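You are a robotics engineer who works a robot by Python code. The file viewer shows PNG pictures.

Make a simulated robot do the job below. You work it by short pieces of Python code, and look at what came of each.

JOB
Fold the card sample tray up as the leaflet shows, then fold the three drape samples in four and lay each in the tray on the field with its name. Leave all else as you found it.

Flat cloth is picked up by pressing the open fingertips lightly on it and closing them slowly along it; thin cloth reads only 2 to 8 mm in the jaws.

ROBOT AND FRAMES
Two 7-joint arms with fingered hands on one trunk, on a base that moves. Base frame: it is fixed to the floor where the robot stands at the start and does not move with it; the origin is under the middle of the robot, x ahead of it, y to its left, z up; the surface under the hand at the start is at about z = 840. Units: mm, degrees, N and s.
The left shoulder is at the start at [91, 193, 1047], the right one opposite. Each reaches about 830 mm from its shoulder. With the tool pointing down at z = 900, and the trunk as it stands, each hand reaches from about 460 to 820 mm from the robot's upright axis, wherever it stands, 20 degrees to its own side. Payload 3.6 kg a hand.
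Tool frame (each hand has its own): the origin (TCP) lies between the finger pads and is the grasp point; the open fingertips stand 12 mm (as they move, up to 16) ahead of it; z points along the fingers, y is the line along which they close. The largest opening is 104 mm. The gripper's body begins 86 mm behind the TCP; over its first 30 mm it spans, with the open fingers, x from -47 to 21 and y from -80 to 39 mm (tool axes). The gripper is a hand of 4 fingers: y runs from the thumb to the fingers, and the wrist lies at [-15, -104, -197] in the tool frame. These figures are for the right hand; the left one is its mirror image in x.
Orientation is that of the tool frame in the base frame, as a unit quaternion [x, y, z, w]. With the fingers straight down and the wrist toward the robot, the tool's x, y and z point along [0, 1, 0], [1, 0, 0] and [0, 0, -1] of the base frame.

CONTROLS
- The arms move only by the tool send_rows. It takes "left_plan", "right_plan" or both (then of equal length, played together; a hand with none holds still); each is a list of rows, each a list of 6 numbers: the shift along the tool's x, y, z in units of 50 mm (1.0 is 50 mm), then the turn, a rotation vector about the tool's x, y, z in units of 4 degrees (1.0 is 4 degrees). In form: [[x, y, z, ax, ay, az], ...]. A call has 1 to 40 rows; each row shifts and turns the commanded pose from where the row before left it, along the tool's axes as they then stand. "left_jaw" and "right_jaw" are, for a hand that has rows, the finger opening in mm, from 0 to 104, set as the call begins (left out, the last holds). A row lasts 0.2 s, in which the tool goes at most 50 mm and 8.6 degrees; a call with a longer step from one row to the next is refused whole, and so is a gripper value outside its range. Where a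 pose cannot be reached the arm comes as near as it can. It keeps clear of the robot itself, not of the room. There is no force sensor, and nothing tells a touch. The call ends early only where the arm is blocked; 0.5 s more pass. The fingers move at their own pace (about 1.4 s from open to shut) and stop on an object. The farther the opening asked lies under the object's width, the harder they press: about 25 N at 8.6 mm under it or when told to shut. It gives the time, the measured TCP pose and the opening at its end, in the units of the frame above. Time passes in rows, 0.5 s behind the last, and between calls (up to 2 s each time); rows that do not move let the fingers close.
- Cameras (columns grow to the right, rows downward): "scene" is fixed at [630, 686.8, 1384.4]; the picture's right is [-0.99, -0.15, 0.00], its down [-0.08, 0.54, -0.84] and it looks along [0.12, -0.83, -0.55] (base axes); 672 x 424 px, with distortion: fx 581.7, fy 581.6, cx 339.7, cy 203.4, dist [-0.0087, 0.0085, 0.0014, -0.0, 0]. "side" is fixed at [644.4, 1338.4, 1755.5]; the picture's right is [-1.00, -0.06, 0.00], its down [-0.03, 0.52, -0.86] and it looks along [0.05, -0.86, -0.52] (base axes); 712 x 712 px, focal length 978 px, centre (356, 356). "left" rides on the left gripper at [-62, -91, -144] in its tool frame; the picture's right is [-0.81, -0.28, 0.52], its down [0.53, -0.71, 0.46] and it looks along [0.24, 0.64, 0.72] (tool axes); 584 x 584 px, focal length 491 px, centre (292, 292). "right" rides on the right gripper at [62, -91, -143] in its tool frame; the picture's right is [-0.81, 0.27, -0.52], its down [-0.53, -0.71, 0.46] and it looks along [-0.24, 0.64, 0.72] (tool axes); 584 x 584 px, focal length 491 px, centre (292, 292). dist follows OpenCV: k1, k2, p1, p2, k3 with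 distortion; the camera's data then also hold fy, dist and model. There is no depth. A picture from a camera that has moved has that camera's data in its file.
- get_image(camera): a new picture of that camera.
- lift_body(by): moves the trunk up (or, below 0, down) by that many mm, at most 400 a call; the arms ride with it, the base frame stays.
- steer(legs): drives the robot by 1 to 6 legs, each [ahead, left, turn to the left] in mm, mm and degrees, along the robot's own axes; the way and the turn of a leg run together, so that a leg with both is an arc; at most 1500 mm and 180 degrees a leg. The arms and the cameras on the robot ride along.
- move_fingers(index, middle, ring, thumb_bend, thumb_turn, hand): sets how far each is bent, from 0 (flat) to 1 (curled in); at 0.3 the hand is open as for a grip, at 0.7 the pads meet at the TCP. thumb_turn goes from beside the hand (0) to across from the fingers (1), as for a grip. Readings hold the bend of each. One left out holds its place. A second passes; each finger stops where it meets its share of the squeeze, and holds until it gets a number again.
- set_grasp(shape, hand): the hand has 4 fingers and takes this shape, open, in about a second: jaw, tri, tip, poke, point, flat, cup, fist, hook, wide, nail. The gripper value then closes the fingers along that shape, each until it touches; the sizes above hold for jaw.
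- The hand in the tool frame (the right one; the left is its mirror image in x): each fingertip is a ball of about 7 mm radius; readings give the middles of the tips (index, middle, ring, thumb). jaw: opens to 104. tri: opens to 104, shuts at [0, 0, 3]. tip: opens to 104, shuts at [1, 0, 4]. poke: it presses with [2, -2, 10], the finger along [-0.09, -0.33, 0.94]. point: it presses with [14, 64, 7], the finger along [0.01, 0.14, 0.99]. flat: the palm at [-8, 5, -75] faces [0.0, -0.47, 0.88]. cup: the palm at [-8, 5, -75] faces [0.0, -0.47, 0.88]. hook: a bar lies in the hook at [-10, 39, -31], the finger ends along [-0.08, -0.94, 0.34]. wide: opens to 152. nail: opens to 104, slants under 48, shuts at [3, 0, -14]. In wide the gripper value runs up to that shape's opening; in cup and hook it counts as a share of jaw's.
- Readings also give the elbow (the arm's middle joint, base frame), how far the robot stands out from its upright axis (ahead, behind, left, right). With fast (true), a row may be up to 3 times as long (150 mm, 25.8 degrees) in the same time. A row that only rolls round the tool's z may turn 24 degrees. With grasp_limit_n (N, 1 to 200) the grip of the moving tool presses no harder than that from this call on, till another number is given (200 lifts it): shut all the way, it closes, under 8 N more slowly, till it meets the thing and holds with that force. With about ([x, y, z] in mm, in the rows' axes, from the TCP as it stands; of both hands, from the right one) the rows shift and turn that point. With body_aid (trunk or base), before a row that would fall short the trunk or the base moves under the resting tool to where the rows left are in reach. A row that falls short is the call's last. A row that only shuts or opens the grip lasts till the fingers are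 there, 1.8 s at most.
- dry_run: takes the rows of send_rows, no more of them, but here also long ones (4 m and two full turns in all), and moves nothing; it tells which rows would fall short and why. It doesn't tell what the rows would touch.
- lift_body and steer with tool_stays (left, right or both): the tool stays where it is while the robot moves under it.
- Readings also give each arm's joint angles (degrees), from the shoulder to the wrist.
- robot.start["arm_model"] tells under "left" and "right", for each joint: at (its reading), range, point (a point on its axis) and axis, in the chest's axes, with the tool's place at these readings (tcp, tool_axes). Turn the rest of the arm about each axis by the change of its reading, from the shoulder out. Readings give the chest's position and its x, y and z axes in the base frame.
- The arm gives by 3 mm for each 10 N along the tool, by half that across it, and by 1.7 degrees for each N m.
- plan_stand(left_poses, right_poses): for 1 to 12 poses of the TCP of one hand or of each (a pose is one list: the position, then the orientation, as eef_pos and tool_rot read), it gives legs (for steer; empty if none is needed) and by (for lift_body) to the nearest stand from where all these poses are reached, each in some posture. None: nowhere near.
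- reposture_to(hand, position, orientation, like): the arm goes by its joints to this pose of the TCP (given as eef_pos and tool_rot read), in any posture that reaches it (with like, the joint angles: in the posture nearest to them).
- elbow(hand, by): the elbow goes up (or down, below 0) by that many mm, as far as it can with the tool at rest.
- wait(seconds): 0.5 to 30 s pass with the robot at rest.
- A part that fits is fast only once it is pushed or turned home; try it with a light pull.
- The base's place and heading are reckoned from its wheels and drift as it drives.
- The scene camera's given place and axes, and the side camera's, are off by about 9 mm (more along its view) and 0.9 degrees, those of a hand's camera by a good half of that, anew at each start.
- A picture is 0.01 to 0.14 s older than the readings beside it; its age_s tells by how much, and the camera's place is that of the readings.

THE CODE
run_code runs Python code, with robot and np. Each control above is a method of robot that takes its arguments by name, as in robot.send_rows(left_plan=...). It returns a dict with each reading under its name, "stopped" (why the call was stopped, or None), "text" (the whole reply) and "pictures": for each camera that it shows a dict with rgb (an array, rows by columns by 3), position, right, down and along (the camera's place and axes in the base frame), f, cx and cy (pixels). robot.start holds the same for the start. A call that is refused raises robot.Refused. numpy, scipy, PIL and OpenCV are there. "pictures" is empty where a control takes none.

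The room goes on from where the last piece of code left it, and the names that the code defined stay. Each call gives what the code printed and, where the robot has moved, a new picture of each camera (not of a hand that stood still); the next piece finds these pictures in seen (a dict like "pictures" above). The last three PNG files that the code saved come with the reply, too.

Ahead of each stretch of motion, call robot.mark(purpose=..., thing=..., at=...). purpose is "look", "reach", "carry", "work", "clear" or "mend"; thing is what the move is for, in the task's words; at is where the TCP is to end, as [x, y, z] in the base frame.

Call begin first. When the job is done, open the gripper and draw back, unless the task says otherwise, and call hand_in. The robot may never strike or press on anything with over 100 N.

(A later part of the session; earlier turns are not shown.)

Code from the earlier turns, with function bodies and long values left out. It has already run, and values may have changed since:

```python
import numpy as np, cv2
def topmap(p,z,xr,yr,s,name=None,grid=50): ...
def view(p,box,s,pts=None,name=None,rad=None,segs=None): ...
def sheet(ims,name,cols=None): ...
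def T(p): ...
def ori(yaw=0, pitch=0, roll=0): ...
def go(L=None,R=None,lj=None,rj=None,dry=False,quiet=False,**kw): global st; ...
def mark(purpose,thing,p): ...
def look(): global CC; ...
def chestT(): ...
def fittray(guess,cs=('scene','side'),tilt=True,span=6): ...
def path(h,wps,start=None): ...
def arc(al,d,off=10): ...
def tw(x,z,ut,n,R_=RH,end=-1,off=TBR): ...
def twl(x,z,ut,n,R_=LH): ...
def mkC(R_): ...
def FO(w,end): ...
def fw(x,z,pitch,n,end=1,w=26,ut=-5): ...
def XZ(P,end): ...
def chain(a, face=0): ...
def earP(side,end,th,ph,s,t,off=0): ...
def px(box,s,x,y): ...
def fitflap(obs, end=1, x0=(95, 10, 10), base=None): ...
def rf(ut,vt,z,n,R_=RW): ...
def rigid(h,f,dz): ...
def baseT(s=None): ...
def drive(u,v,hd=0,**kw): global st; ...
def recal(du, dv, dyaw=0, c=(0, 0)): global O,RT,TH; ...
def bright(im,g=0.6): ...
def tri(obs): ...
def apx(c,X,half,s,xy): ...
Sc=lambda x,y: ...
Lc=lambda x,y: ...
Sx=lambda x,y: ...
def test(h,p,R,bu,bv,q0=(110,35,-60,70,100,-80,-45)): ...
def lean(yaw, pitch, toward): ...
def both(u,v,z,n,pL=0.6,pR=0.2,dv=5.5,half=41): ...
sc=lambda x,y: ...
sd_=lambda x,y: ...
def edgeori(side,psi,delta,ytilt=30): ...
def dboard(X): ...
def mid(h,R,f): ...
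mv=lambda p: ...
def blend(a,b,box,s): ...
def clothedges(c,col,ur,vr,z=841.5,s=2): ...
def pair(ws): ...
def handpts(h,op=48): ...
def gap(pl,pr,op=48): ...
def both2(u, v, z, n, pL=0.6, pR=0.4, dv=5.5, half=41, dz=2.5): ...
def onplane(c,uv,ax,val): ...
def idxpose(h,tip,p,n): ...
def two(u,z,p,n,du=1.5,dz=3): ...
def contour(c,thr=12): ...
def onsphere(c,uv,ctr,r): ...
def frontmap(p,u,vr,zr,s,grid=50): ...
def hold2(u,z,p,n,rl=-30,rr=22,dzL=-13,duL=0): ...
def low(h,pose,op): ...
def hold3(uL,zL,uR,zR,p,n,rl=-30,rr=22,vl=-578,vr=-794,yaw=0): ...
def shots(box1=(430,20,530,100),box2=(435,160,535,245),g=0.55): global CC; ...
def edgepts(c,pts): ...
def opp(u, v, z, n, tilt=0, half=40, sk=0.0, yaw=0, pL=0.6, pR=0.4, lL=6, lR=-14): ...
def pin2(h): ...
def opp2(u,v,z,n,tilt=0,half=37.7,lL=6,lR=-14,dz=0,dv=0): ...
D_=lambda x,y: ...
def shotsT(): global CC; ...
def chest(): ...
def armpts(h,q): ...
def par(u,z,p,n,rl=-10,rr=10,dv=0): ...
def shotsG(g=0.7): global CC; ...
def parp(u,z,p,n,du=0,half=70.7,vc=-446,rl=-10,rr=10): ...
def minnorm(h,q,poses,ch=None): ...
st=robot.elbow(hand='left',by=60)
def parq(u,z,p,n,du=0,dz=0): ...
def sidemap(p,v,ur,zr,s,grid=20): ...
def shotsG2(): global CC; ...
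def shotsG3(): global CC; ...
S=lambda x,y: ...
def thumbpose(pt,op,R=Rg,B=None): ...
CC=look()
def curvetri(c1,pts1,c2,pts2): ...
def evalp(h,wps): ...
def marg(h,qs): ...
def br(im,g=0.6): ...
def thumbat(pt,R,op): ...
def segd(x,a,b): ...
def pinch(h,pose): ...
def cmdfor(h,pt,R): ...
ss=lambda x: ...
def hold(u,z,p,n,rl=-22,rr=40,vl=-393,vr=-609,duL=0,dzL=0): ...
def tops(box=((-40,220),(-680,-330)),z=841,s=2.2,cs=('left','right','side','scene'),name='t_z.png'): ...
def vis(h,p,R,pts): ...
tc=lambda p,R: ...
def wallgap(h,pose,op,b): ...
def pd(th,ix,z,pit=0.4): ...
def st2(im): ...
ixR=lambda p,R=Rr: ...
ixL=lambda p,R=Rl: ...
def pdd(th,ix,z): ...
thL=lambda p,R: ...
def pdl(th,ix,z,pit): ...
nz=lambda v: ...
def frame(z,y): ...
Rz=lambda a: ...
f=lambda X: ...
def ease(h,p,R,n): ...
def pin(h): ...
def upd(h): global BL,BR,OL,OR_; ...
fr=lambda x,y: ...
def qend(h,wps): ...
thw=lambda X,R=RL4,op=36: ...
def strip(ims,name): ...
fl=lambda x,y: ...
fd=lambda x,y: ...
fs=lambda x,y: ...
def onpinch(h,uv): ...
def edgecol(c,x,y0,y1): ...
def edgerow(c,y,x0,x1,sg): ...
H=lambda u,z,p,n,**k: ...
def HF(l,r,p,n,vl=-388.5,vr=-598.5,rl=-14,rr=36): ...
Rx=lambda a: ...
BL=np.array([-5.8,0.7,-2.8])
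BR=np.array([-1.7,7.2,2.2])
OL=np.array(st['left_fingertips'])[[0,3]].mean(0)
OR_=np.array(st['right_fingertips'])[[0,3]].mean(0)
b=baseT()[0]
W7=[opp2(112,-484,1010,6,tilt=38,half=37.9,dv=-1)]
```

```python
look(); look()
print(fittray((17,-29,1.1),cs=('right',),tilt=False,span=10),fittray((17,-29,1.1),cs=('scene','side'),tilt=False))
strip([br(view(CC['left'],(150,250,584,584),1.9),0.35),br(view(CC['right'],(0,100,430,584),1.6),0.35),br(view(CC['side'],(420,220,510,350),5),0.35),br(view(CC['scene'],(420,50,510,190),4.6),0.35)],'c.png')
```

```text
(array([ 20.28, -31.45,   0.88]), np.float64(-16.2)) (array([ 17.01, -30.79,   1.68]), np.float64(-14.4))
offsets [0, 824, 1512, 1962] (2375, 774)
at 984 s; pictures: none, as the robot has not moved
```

View /workdir/runs/start0/c.png

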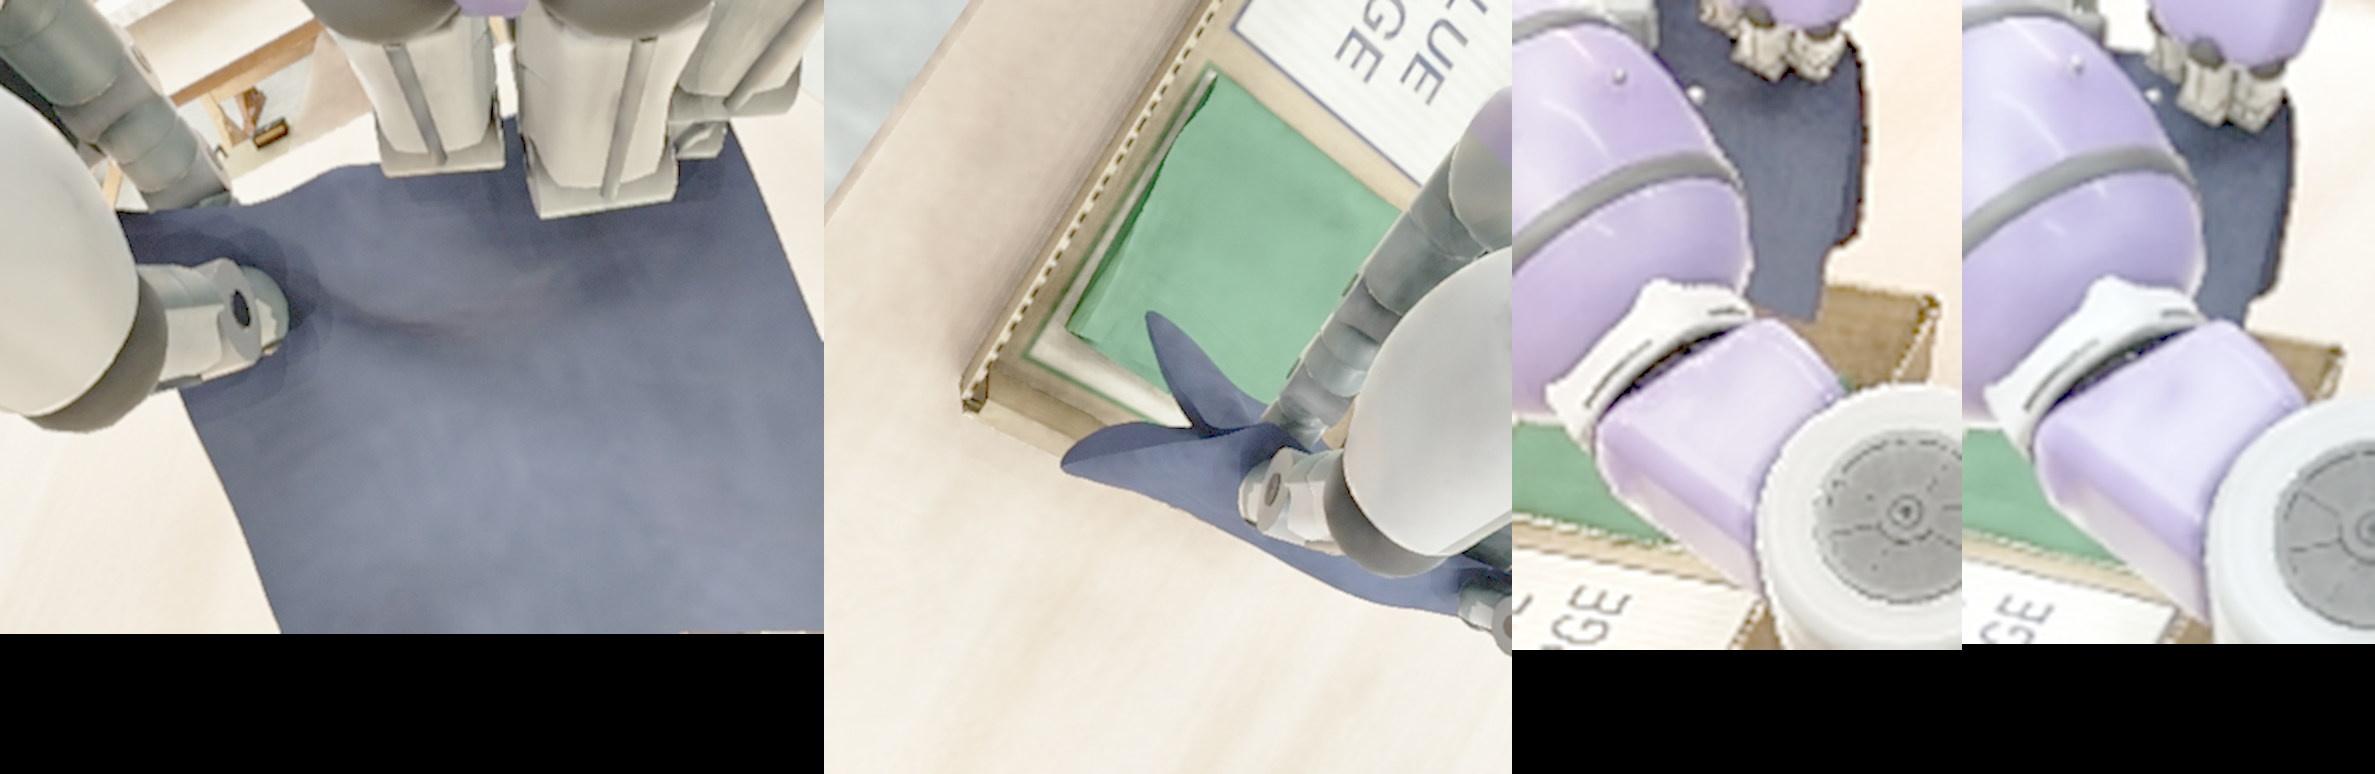

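```python
fr=lambda x,y:((x-824)/1.6-0.5,100+y/1.6-0.5)
fd=lambda x,y:(420+(x-1512)/5-0.5,220+y/5-0.5)
fs=lambda x,y:(420+(x-1962)/4.6-0.5,50+y/4.6-0.5)
print(pin('left').round(1),pin('right').round(1))
print('lead',tri([('right',fr(1148,313)),('side',fd(1817,318))]))
print('trail',tri([('right',fr(1060,465)),('side',fd(1852,238)),('scene',fs(2270,292))]))
print([onsphere('right',fr(1148,313),pin('right'),r) for r in (98,104)])
fl=lambda x,y:(150+x/1.9-0.5,250+y/1.9-0.5)
print('far edge',[onplane('left',fl(*xy),0,74) for xy in ((185,400),(240,530),(282,632))])
```

```text
[  52.3 -226.6 1010.1] [ -24.3 -227.4 1009. ]
lead (array([ -32.7, -219. ,  898.3]), [0.7, 0.2])
trail (array([ -29.6, -278.7,  903.9]), [2.8, 0.6, 0.2])
[array([ -37., -218.,  912.]), array([ -35., -219.,  906.])]
far edge [array([  74. , -227.1,  991.1]), array([  74. , -216.8,  966.9]), array([  74. , -208.7,  949.2])]
at 984 s; pictures: none, as the robot has not moved
```

```python
upd('left');upd('right')
O2=lambda v,z,n,t,u=17:opp2(u,v,z,n,tilt=t,half=37.9,dv=0.5)
W8=[O2(-190,972,3,38),O2(-160,957,2,38),O2(-105,949,4,38)]
W9=[O2(-75,936,2,38),O2(-42,911,3,35),O2(-14,885,3,30),O2(8,869,3,25)]
for h,k,bb in (('left',0,BL),('right',1,BR)):
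    evalp(h,[w[k] for w in W8+W9]); P=path(h,[w[k] for w in W8+W9]); print(np.min([wallgap(h,p,5,bb-[14,0,0]) for p in P],0), low(h,(P[-1][0]+bb,P[-1][1]),28)[0])
r=go(L=[w[0] for w in W8+W9],R=[w[1] for w in W8+W9],dry=True)
if r['text'].startswith('every'):
    mark('carry','blue drape sample',(17,8,869))
    go(L=[w[0] for w in W8],R=[w[1] for w in W8]); print(pin('left').round(1),pin('right').round(1),T(st['left_elbow']))
    look(); strip([br(view(CC['left'],(150,250,584,584),1.9),0.35),br(view(CC['right'],(0,100,430,584),1.6),0.35),br(view(CC['side'],(400,260,500,380),5),0.35)],'c.png')
```

```text
left q end [104.  37. -47.  50. 120. -94. -74.] min/max q6 -94 -71 elbow [-197.  182.  970.] min elbow z 959.0
[ 86.9  16.4 107.6] 849.6
right q end [128. -13. -85.  64.  80. -80. -14.] min/max q6 -102 -80 elbow [-153. -276. 1064.] min elbow z 1064.0
[ 24.8  93.3 107.9] 849.3
left rows 20 max step [19.6  1.7]
right rows 20 max step [19.4  1.7]
every row is in reach
left fingertips at the last pose, as now bent (base frame): [[678.0, -190.0, 872.0], [704.0, -161.0, 924.0], [721.0, -163.0, 927.0], [683.0, -176.0, 867.0]]
right fingertips at the last pose, as now bent (base frame): [[608.0, -150.0, 866.0], [612.0, -129.0, 927.0], [626.0, -132.0, 937.0], [605.0, -163.0, 874.0]]
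t 986.9 stopped None
left pos [  56.2 -103.3  951.8] err [-5.  -0.8 -1.3] rot err [ 0.  -0.4 -0.1] open 4.4 q [101.9, 33.2, -42.2, 66.3, 125.7, -80.0, -59.5]
   tips [[55.6, -113.1, 954.3], [69.6, -65.4, 996.4], [85.7, -60.3, 998.5], [55.6, -99.1, 946.4]] tool [[-0.9, 9.3, 4.1], [8.9, -2.0, -59.3], [24.7, -3.8, -65.3], [-0.1, -6.6, 1.8]]
right pos [ -22.4 -100.6  951.7] err [-2.1  4.7  4.3] rot err [0.2 0.4 0.7] open 1.1 q [139.7, -2.2, -85.2, 74.0, 89.1, -95.4, -14.7]
   tips [[-22.8, -100.3, 946.4], [-25.6, -66.3, 1000.2], [-11.0, -63.0, 1010.8], [-22.8, -111.4, 956.3]] tool [[1.6, 3.4, 3.8], [-8.7, -2.3, -58.8], [-25.5, -4.1, -66.1], [-0.6, -11.3, 3.0]]
>> left joints allow a turn about the tool's z of: [40.0, -60.0]
>> right joints allow a turn about the tool's z of: [110.0, -40.0]
[  55.6 -106.1  950.4] [ -22.8 -105.8  951.3] [-191.28128362  167.23769418  957.1       ]
offsets [0, 824, 1512] (2012, 774)
at 987 s; pictures: scene, right, left, side
```

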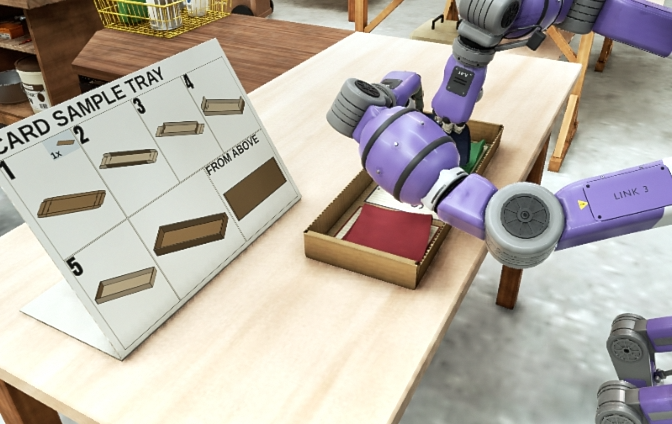

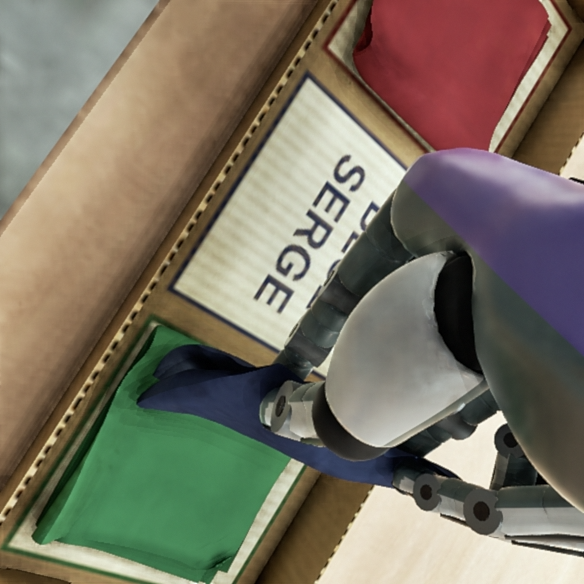

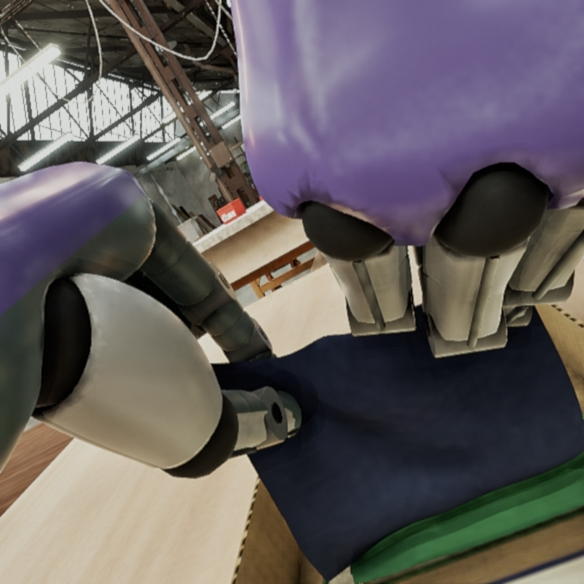

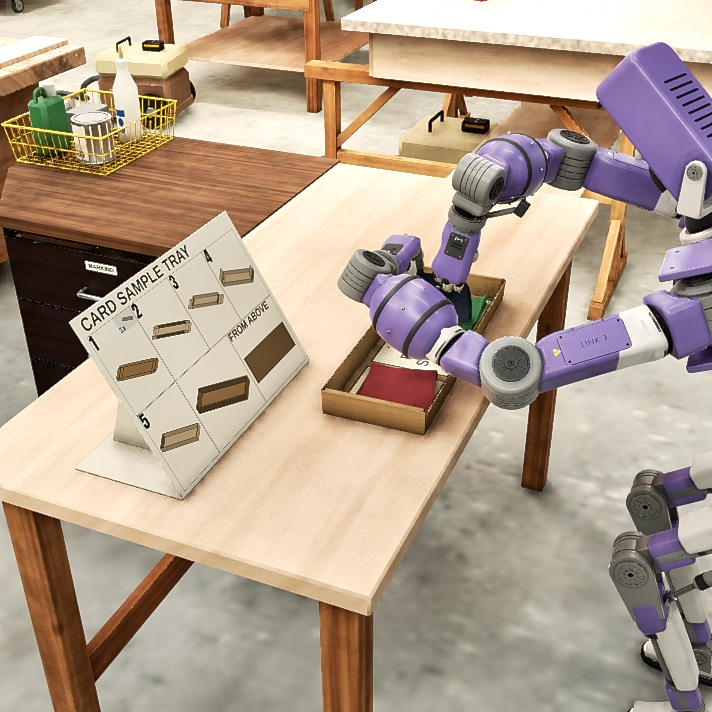

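```python
upd('left');upd('right')
O2=lambda v,z,n,t,u=17:opp2(u,v,z,n,tilt=t,half=37.9,dv=0.5)
W9=[O2(-73,938,2,37),O2(-40,913,3,34),O2(-12,886,3,29),O2(6,870,3,25)]
go(L=[w[0] for w in W9],R=[w[1] for w in W9]); print(pin('left').round(1),pin('right').round(1),T(st['left_elbow']))
look(); tops(box=((-80,120),(-180,100)),z=847,s=2.6,name='c.png')
```

```text
t 990.1 stopped None
left pos [ 54.1   9.6 871.1] err [-6.5  0.  -2.3] rot err [ 0.1 -0.2  0. ] open 4.4 q [101.7, 38.2, -44.4, 53.9, 118.8, -93.7, -72.3]
   tips [[53.2, -0.6, 871.4], [68.3, 36.2, 923.0], [84.5, 40.3, 926.0], [53.6, 14.8, 866.7]] tool [[-0.9, 9.3, 4.1], [8.9, -2.0, -59.3], [24.7, -3.8, -65.3], [-0.1, -6.6, 1.8]]
right pos [-20.4  12.7 870.7] err [-1.8  6.6  3.5] rot err [0.5 0.2 0.5] open 1.1 q [131.4, -13.3, -89.5, 63.5, 85.2, -76.6, -14.3]
   tips [[-20.8, 14.2, 865.6], [-25.0, 35.1, 925.6], [-10.5, 36.6, 936.8], [-20.2, 1.2, 872.8]] tool [[1.6, 3.4, 3.8], [-8.7, -2.3, -58.8], [-25.5, -4.1, -66.1], [-0.6, -11.3, 3.0]]
>> left joints allow a turn about the tool's z of: [20.0, -70.0]
>> right joints allow a turn about the tool's z of: [60.0, -20.0]
[ 53.4   7.1 869. ] [-20.5   7.7 869.2] [-205.49963307  186.63714105  962.3       ]
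at 990 s; pictures: scene, right, left, side, c.png
```

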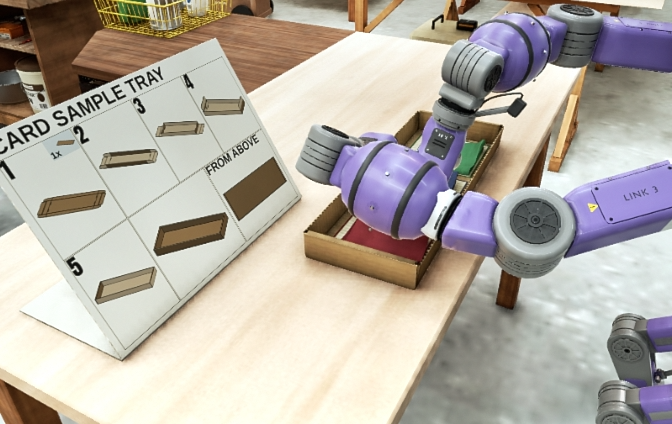

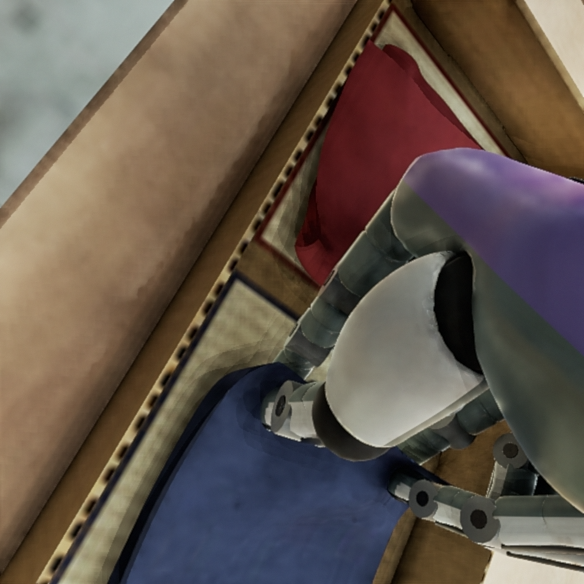

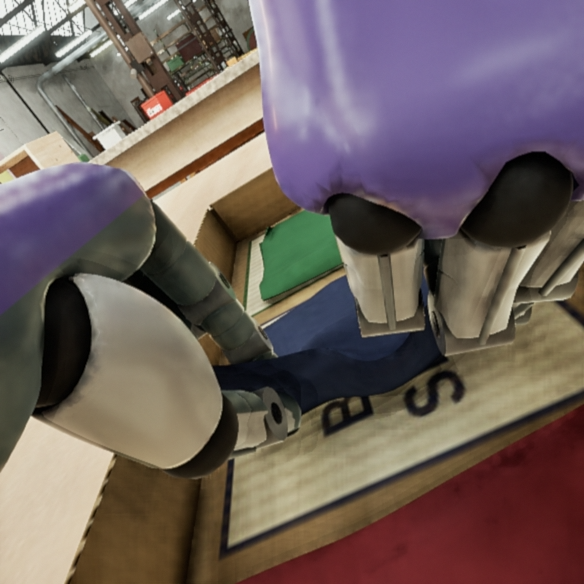

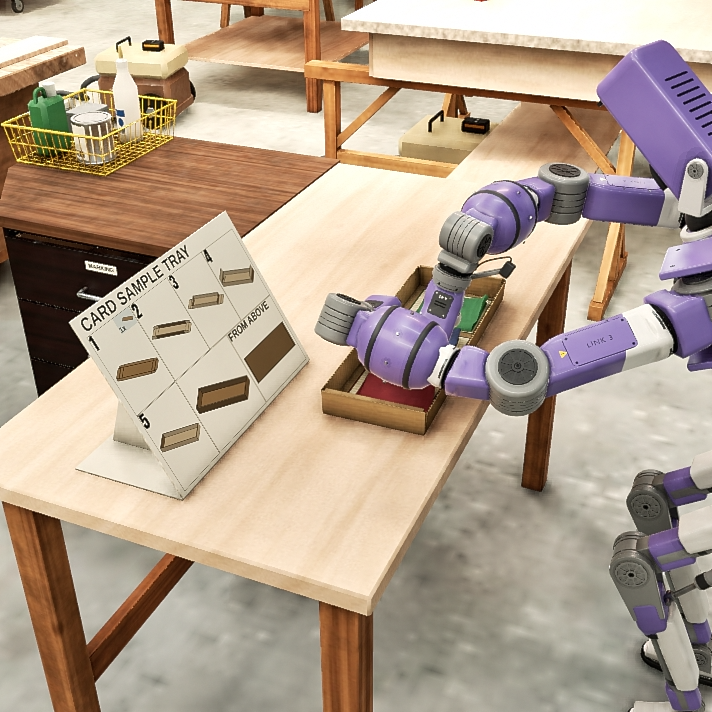

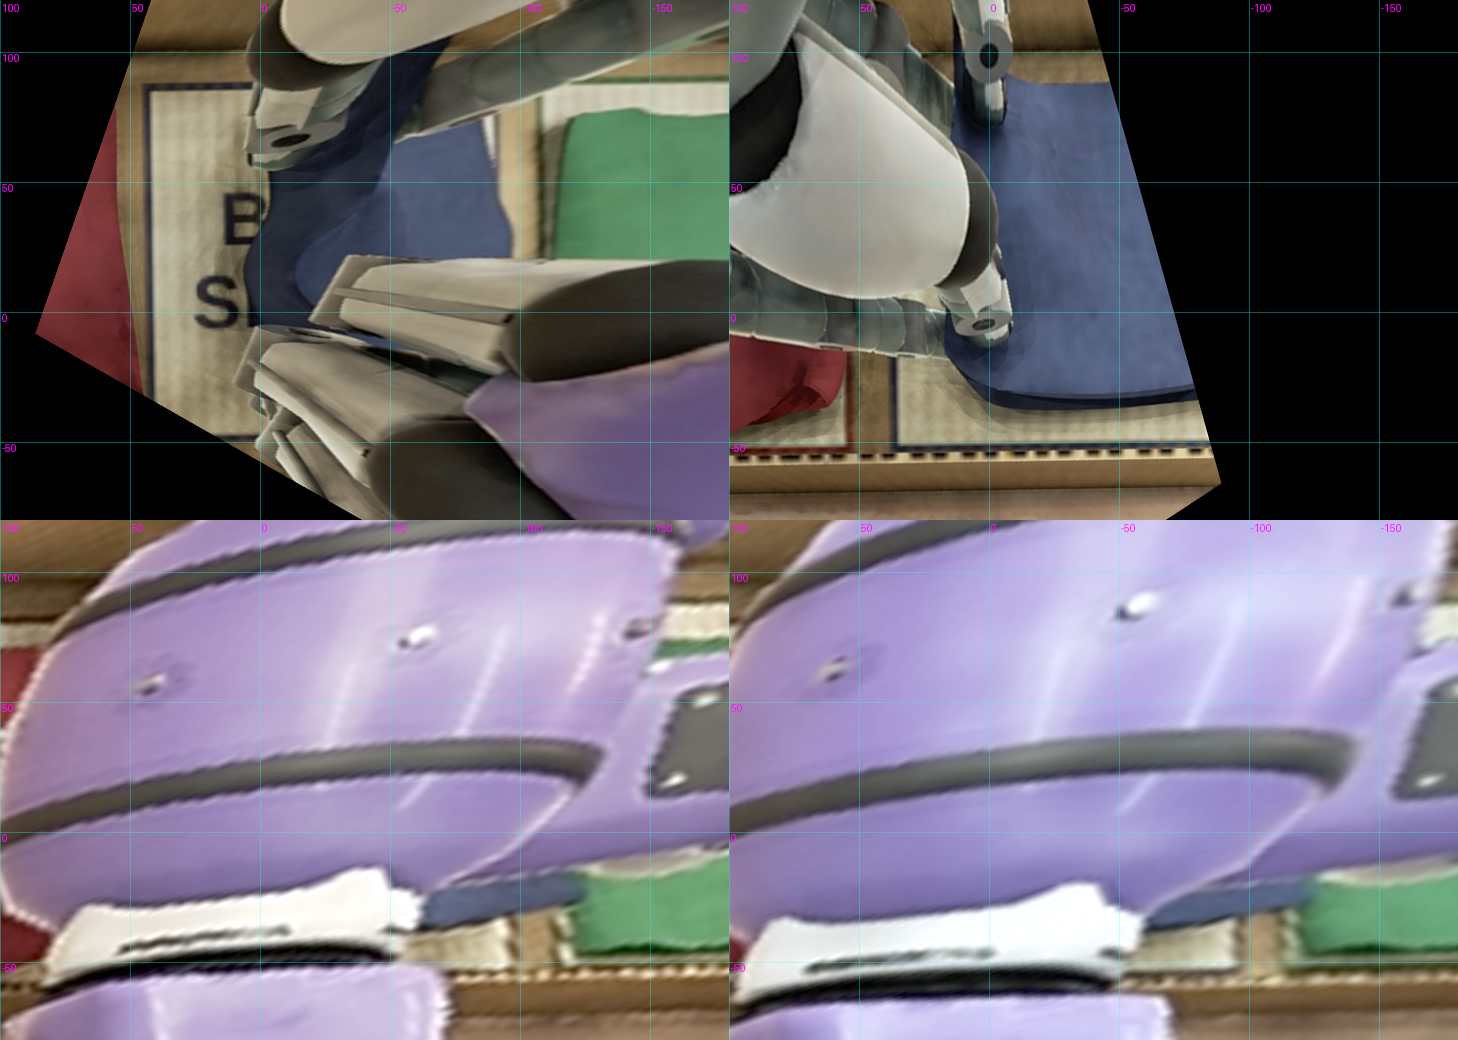

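```python
upd('left');upd('right')
W10=[O2(13,868,2,25,u=13)]
go(L=[w[0] for w in W10],R=[w[1] for w in W10],quiet=True)
OL0,OR0=OL.copy(),OR_.copy()
W11=[O2(19,868,2,25,u=13),O2(28,869,2,25,u=13),O2(33,895,2,22,u=13),O2(33,940,3,15,u=13)]
for h,k,bb in (('left',0,BL),('right',1,BR)):
    P=path(h,[w[k] for w in W11]); print(np.min([wallgap(h,p,28,bb-[14,0,0]) for p in P],0), min(low(h,(p[0]+bb,p[1]),28)[0] for p in P))
mark('clear','blue drape sample',(13,33,940))
go(L=[w[0] for w in W11],R=[w[1] for w in W11],lj=28,rj=28)
look(); tops(box=((-80,120),(-180,100)),z=847,s=2.6,name='c.png')
```

```text
[ 83.9  17.3 260.5] 848.6
[ 20.   96.9 256.5] 848.3
t 993.2 stopped None
left pos [ 51.7  35.6 942.5] err [-6.4  0.3 -2.2] rot err [ 0.1 -0.1  0.1] open 26.4 q [114.7, 39.3, -49.3, 53.9, 115.1, -101.2, -64.6]
   tips [[52.5, 14.3, 943.7], [65.6, 51.4, 985.7], [82.5, 56.0, 991.5], [50.4, 56.1, 933.8]] tool [[0.6, 20.9, 4.2], [9.4, -4.0, -46.9], [25.7, -6.5, -55.3], [-0.4, -22.0, 3.3]]
right pos [-24.5  36.6 943.8] err [-1.4  5.8  5. ] rot err [0.3 0.1 0.4] open 30.4 q [138.7, -11.4, -85.2, 63.9, 93.2, -72.7, -16.0]
   tips [[-22.6, 56.2, 934.2], [-29.3, 45.4, 991.8], [-13.9, 44.7, 1003.3], [-25.8, 14.9, 945.8]] tool [[0.3, 21.4, 4.5], [-6.9, -3.7, -48.4], [-24.7, -6.4, -55.4], [0.9, -21.6, 3.4]]
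>> left joints allow a turn about the tool's z of: [20.0, -70.0]
>> right joints allow a turn about the tool's z of: [80.0, -20.0]
at 993 s; pictures: scene, right, left, side, c.png
```

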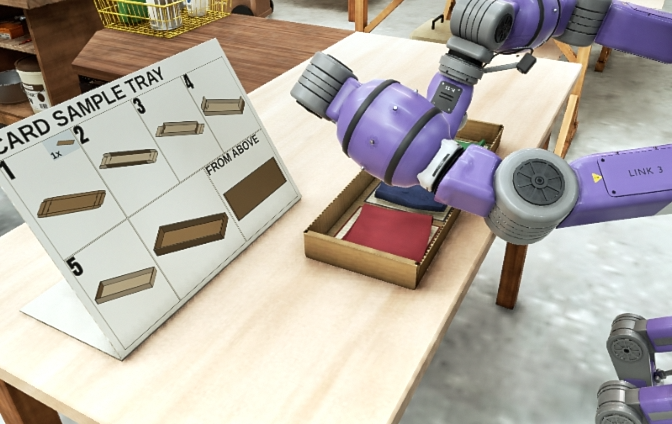

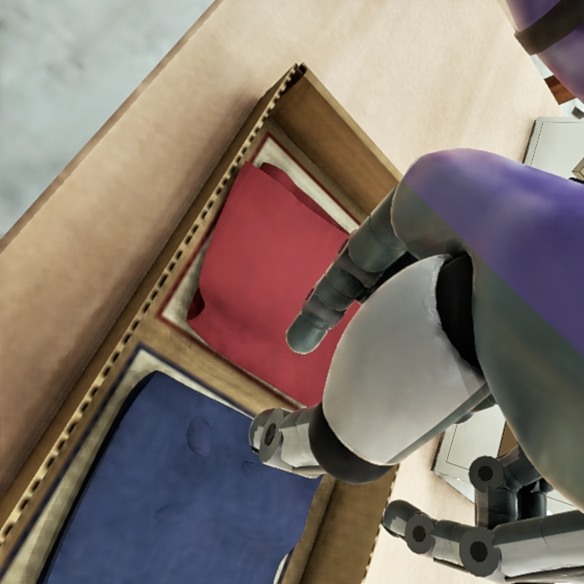

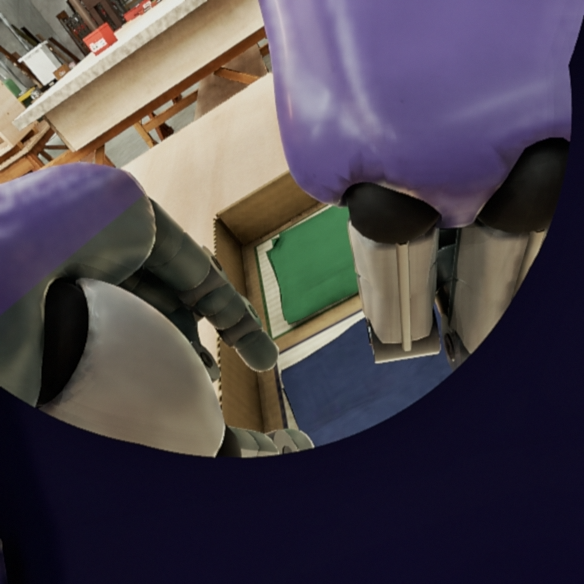

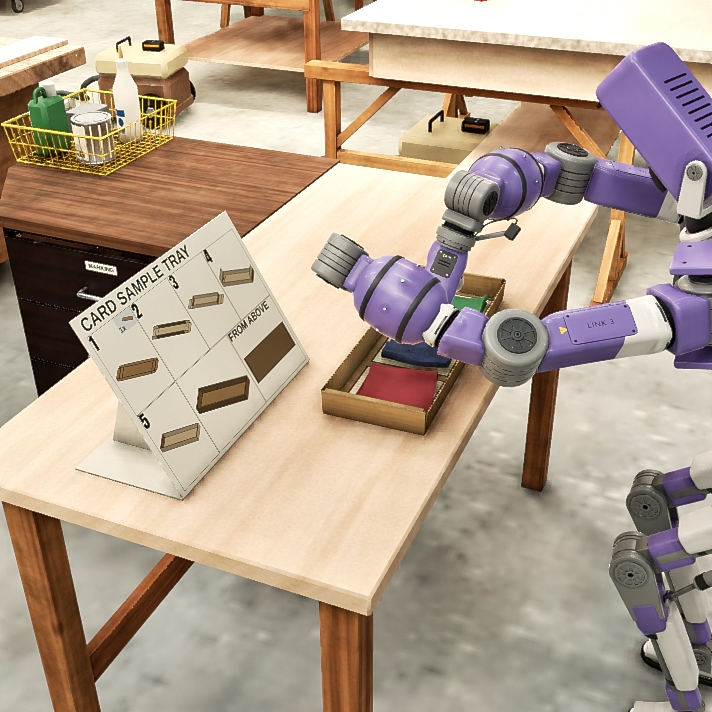

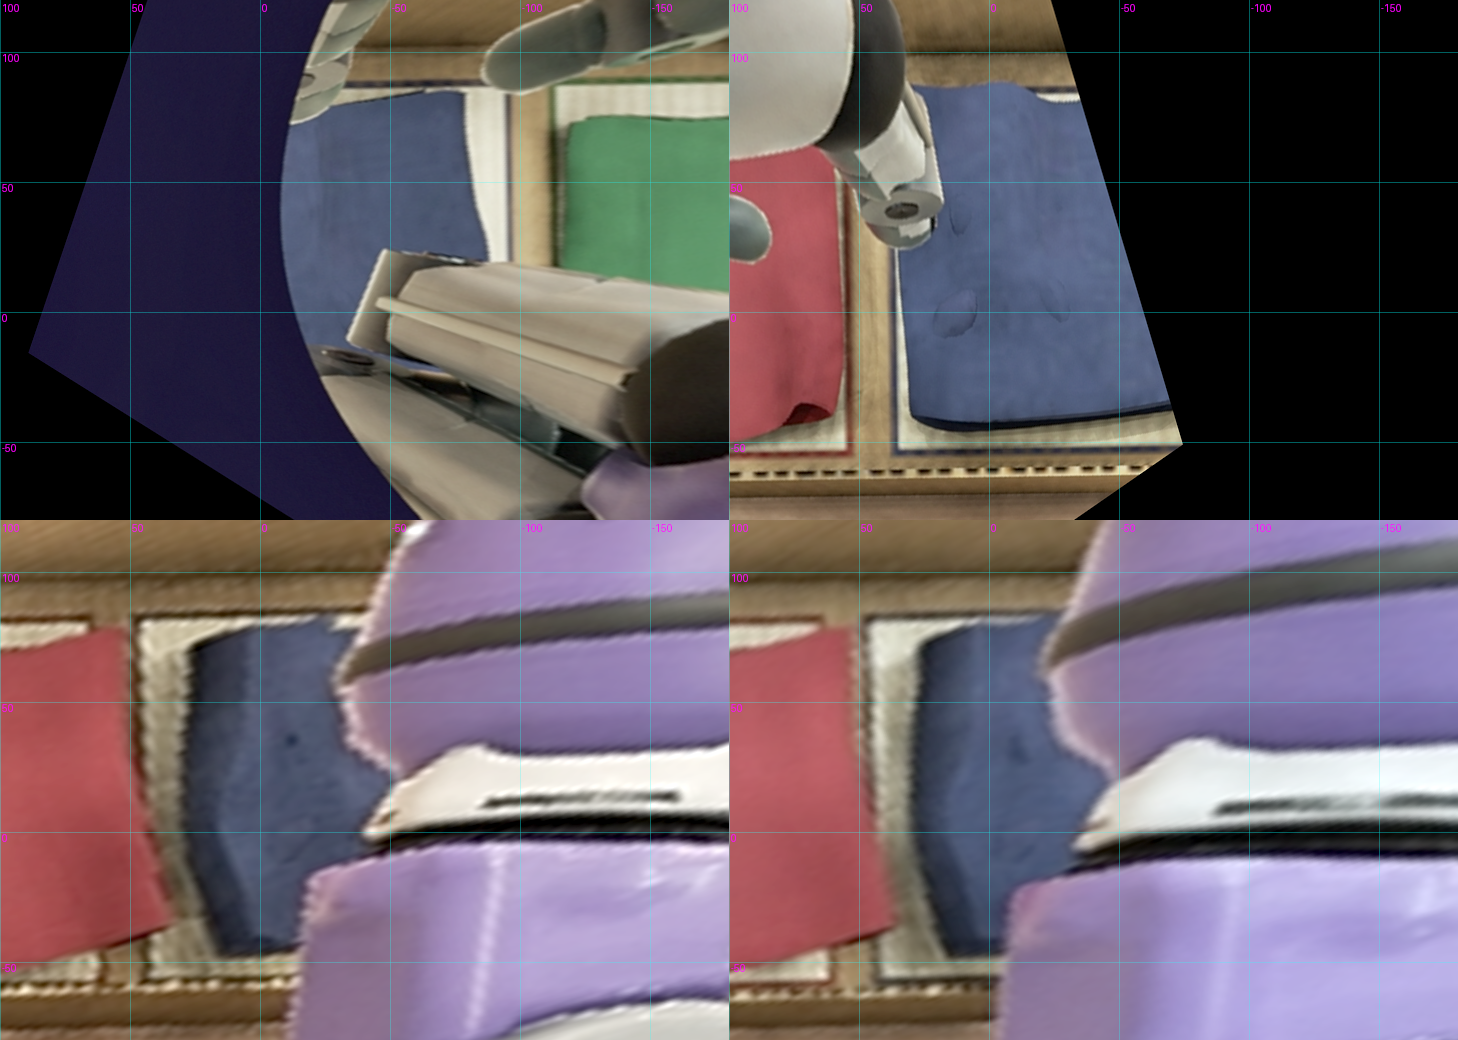

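```python
RLv,RRv=ori(-55,10,0),ori(65,8,0)
wl=[((45,65,1005),mid('left',RLv,0.35),3),((-45,85,1075),RLv,7)]
wr=[((-35,-20,1000),mid('right',RRv,0.3),3),((-50,-255,1055),RRv,7)]
PL=path('left',wl);PR=path('right',wr)
print([round(gap(a,b,70)) for a,b in zip(PL,PR)]); evalp('left',wl);evalp('right',wr)
r=go(L=PL,R=PR,dry=True)
if r['text'].startswith('every'):
    mark('clear','both hands',(-50,-255,1055))
    go(L=PL,R=PR,lj=70,rj=70)
    look(); tops(box=((-90,130),(-290,230)),z=848,s=2.0,name='c.png')
```

```text
[40, 36, 34, 37, 57, 86, 117, 153, 187, 215]
left q end [ 134.   55.  -54.   89.  104. -107.  -13.] min/max q6 -107 -101 elbow [-255.  255. 1089.] min elbow z 1030.0
right q end [143.  39. -73.  97. 109. -86.  -1.] min/max q6 -86 -74 elbow [-206. -548. 1133.] min elbow z 1123.0
left rows 10 max step [26.5  4.9]
right rows 10 max step [40.6  2.9]
every row is in reach
left fingertips at the last pose, as now bent (base frame): [[611.0, -94.0, 1065.0], [615.0, -76.0, 1119.0], [630.0, -71.0, 1128.0], [600.0, -53.0, 1073.0]]
right fingertips at the last pose, as now bent (base frame): [[508.0, -376.0, 1050.0], [502.0, -394.0, 1105.0], [512.0, -407.0, 1112.0], [478.0, -406.0, 1057.0]]
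t 996.3 stopped None
left pos [ -52.3   83.7 1072.7] err [-7.3 -1.3 -2.3] rot err [ 0.1 -0.5  0.1] open 71.5 q [131.6, 56.5, -51.4, 92.3, 103.4, -106.7, -11.5]
   tips [[-29.2, 49.8, 1061.7], [-42.6, 85.6, 1119.7], [-29.9, 95.7, 1128.5], [-76.5, 118.4, 1077.2]] tool [[-0.7, 42.2, 3.9], [9.4, -4.0, -46.9], [25.7, -6.5, -55.3], [0.2, -42.5, 2.8]]
right pos [ -50.6 -250.9 1058.1] err [-0.6  4.1  3.1] rot err [0.3 0.5 0.6] open 67.7 q [144.1, 38.2, -74.2, 95.9, 110.4, -85.9, -1.7]
   tips [[-33.2, -213.9, 1048.9], [-42.6, -251.2, 1106.5], [-27.0, -260.1, 1113.6], [-68.9, -290.2, 1061.1]] tool [[-0.7, 41.7, 3.5], [-6.9, -3.7, -48.4], [-24.7, -6.4, -55.4], [0.5, -43.4, 3.0]]
>> left joints allow a turn about the tool's z of: [60.0, -100.0]
>> right joints allow a turn about the tool's z of: [120.0, -80.0]
at 996 s; pictures: scene, right, left, side
```

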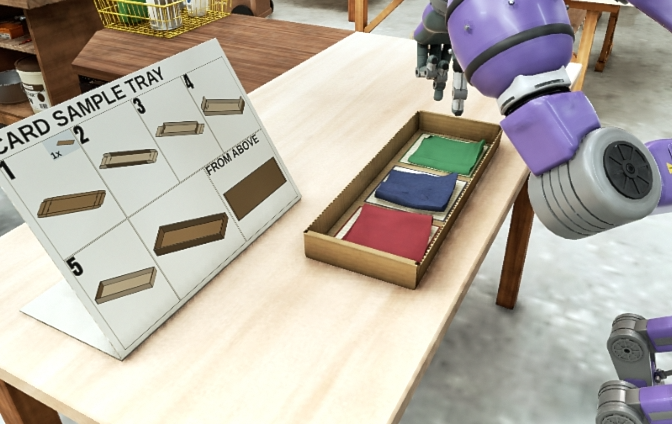

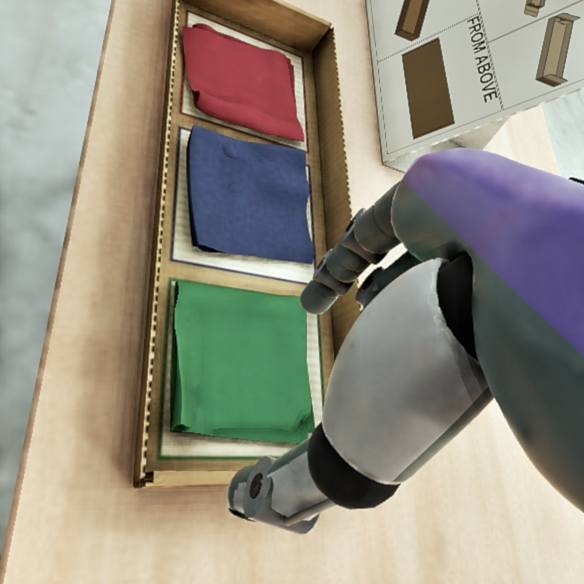

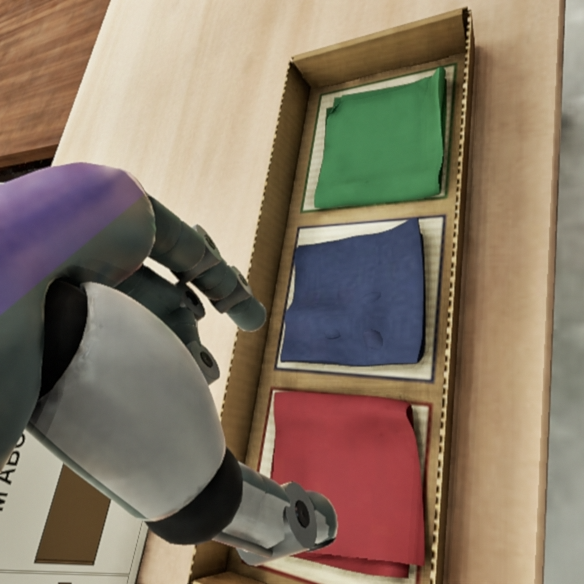

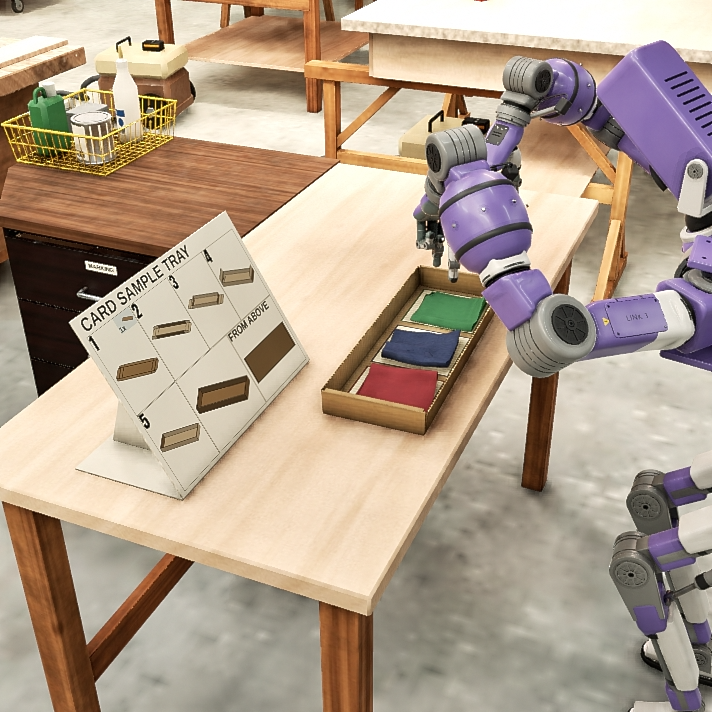

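```python
look()
sheet([br(topmap(CC[c],848,(-90,130),(-290,230),3.0),0.7) for c in ('left','right')],'c.png',cols=1)
strip([br(view(CC['right'],(165,115,325,290),5.5),0.5),br(view(CC['left'],(265,205,455,390),5.2),0.5)],'d.png')
```

```text
offsets [0, 880] (1868, 962)
at 996 s; pictures: c.png, d.png
```

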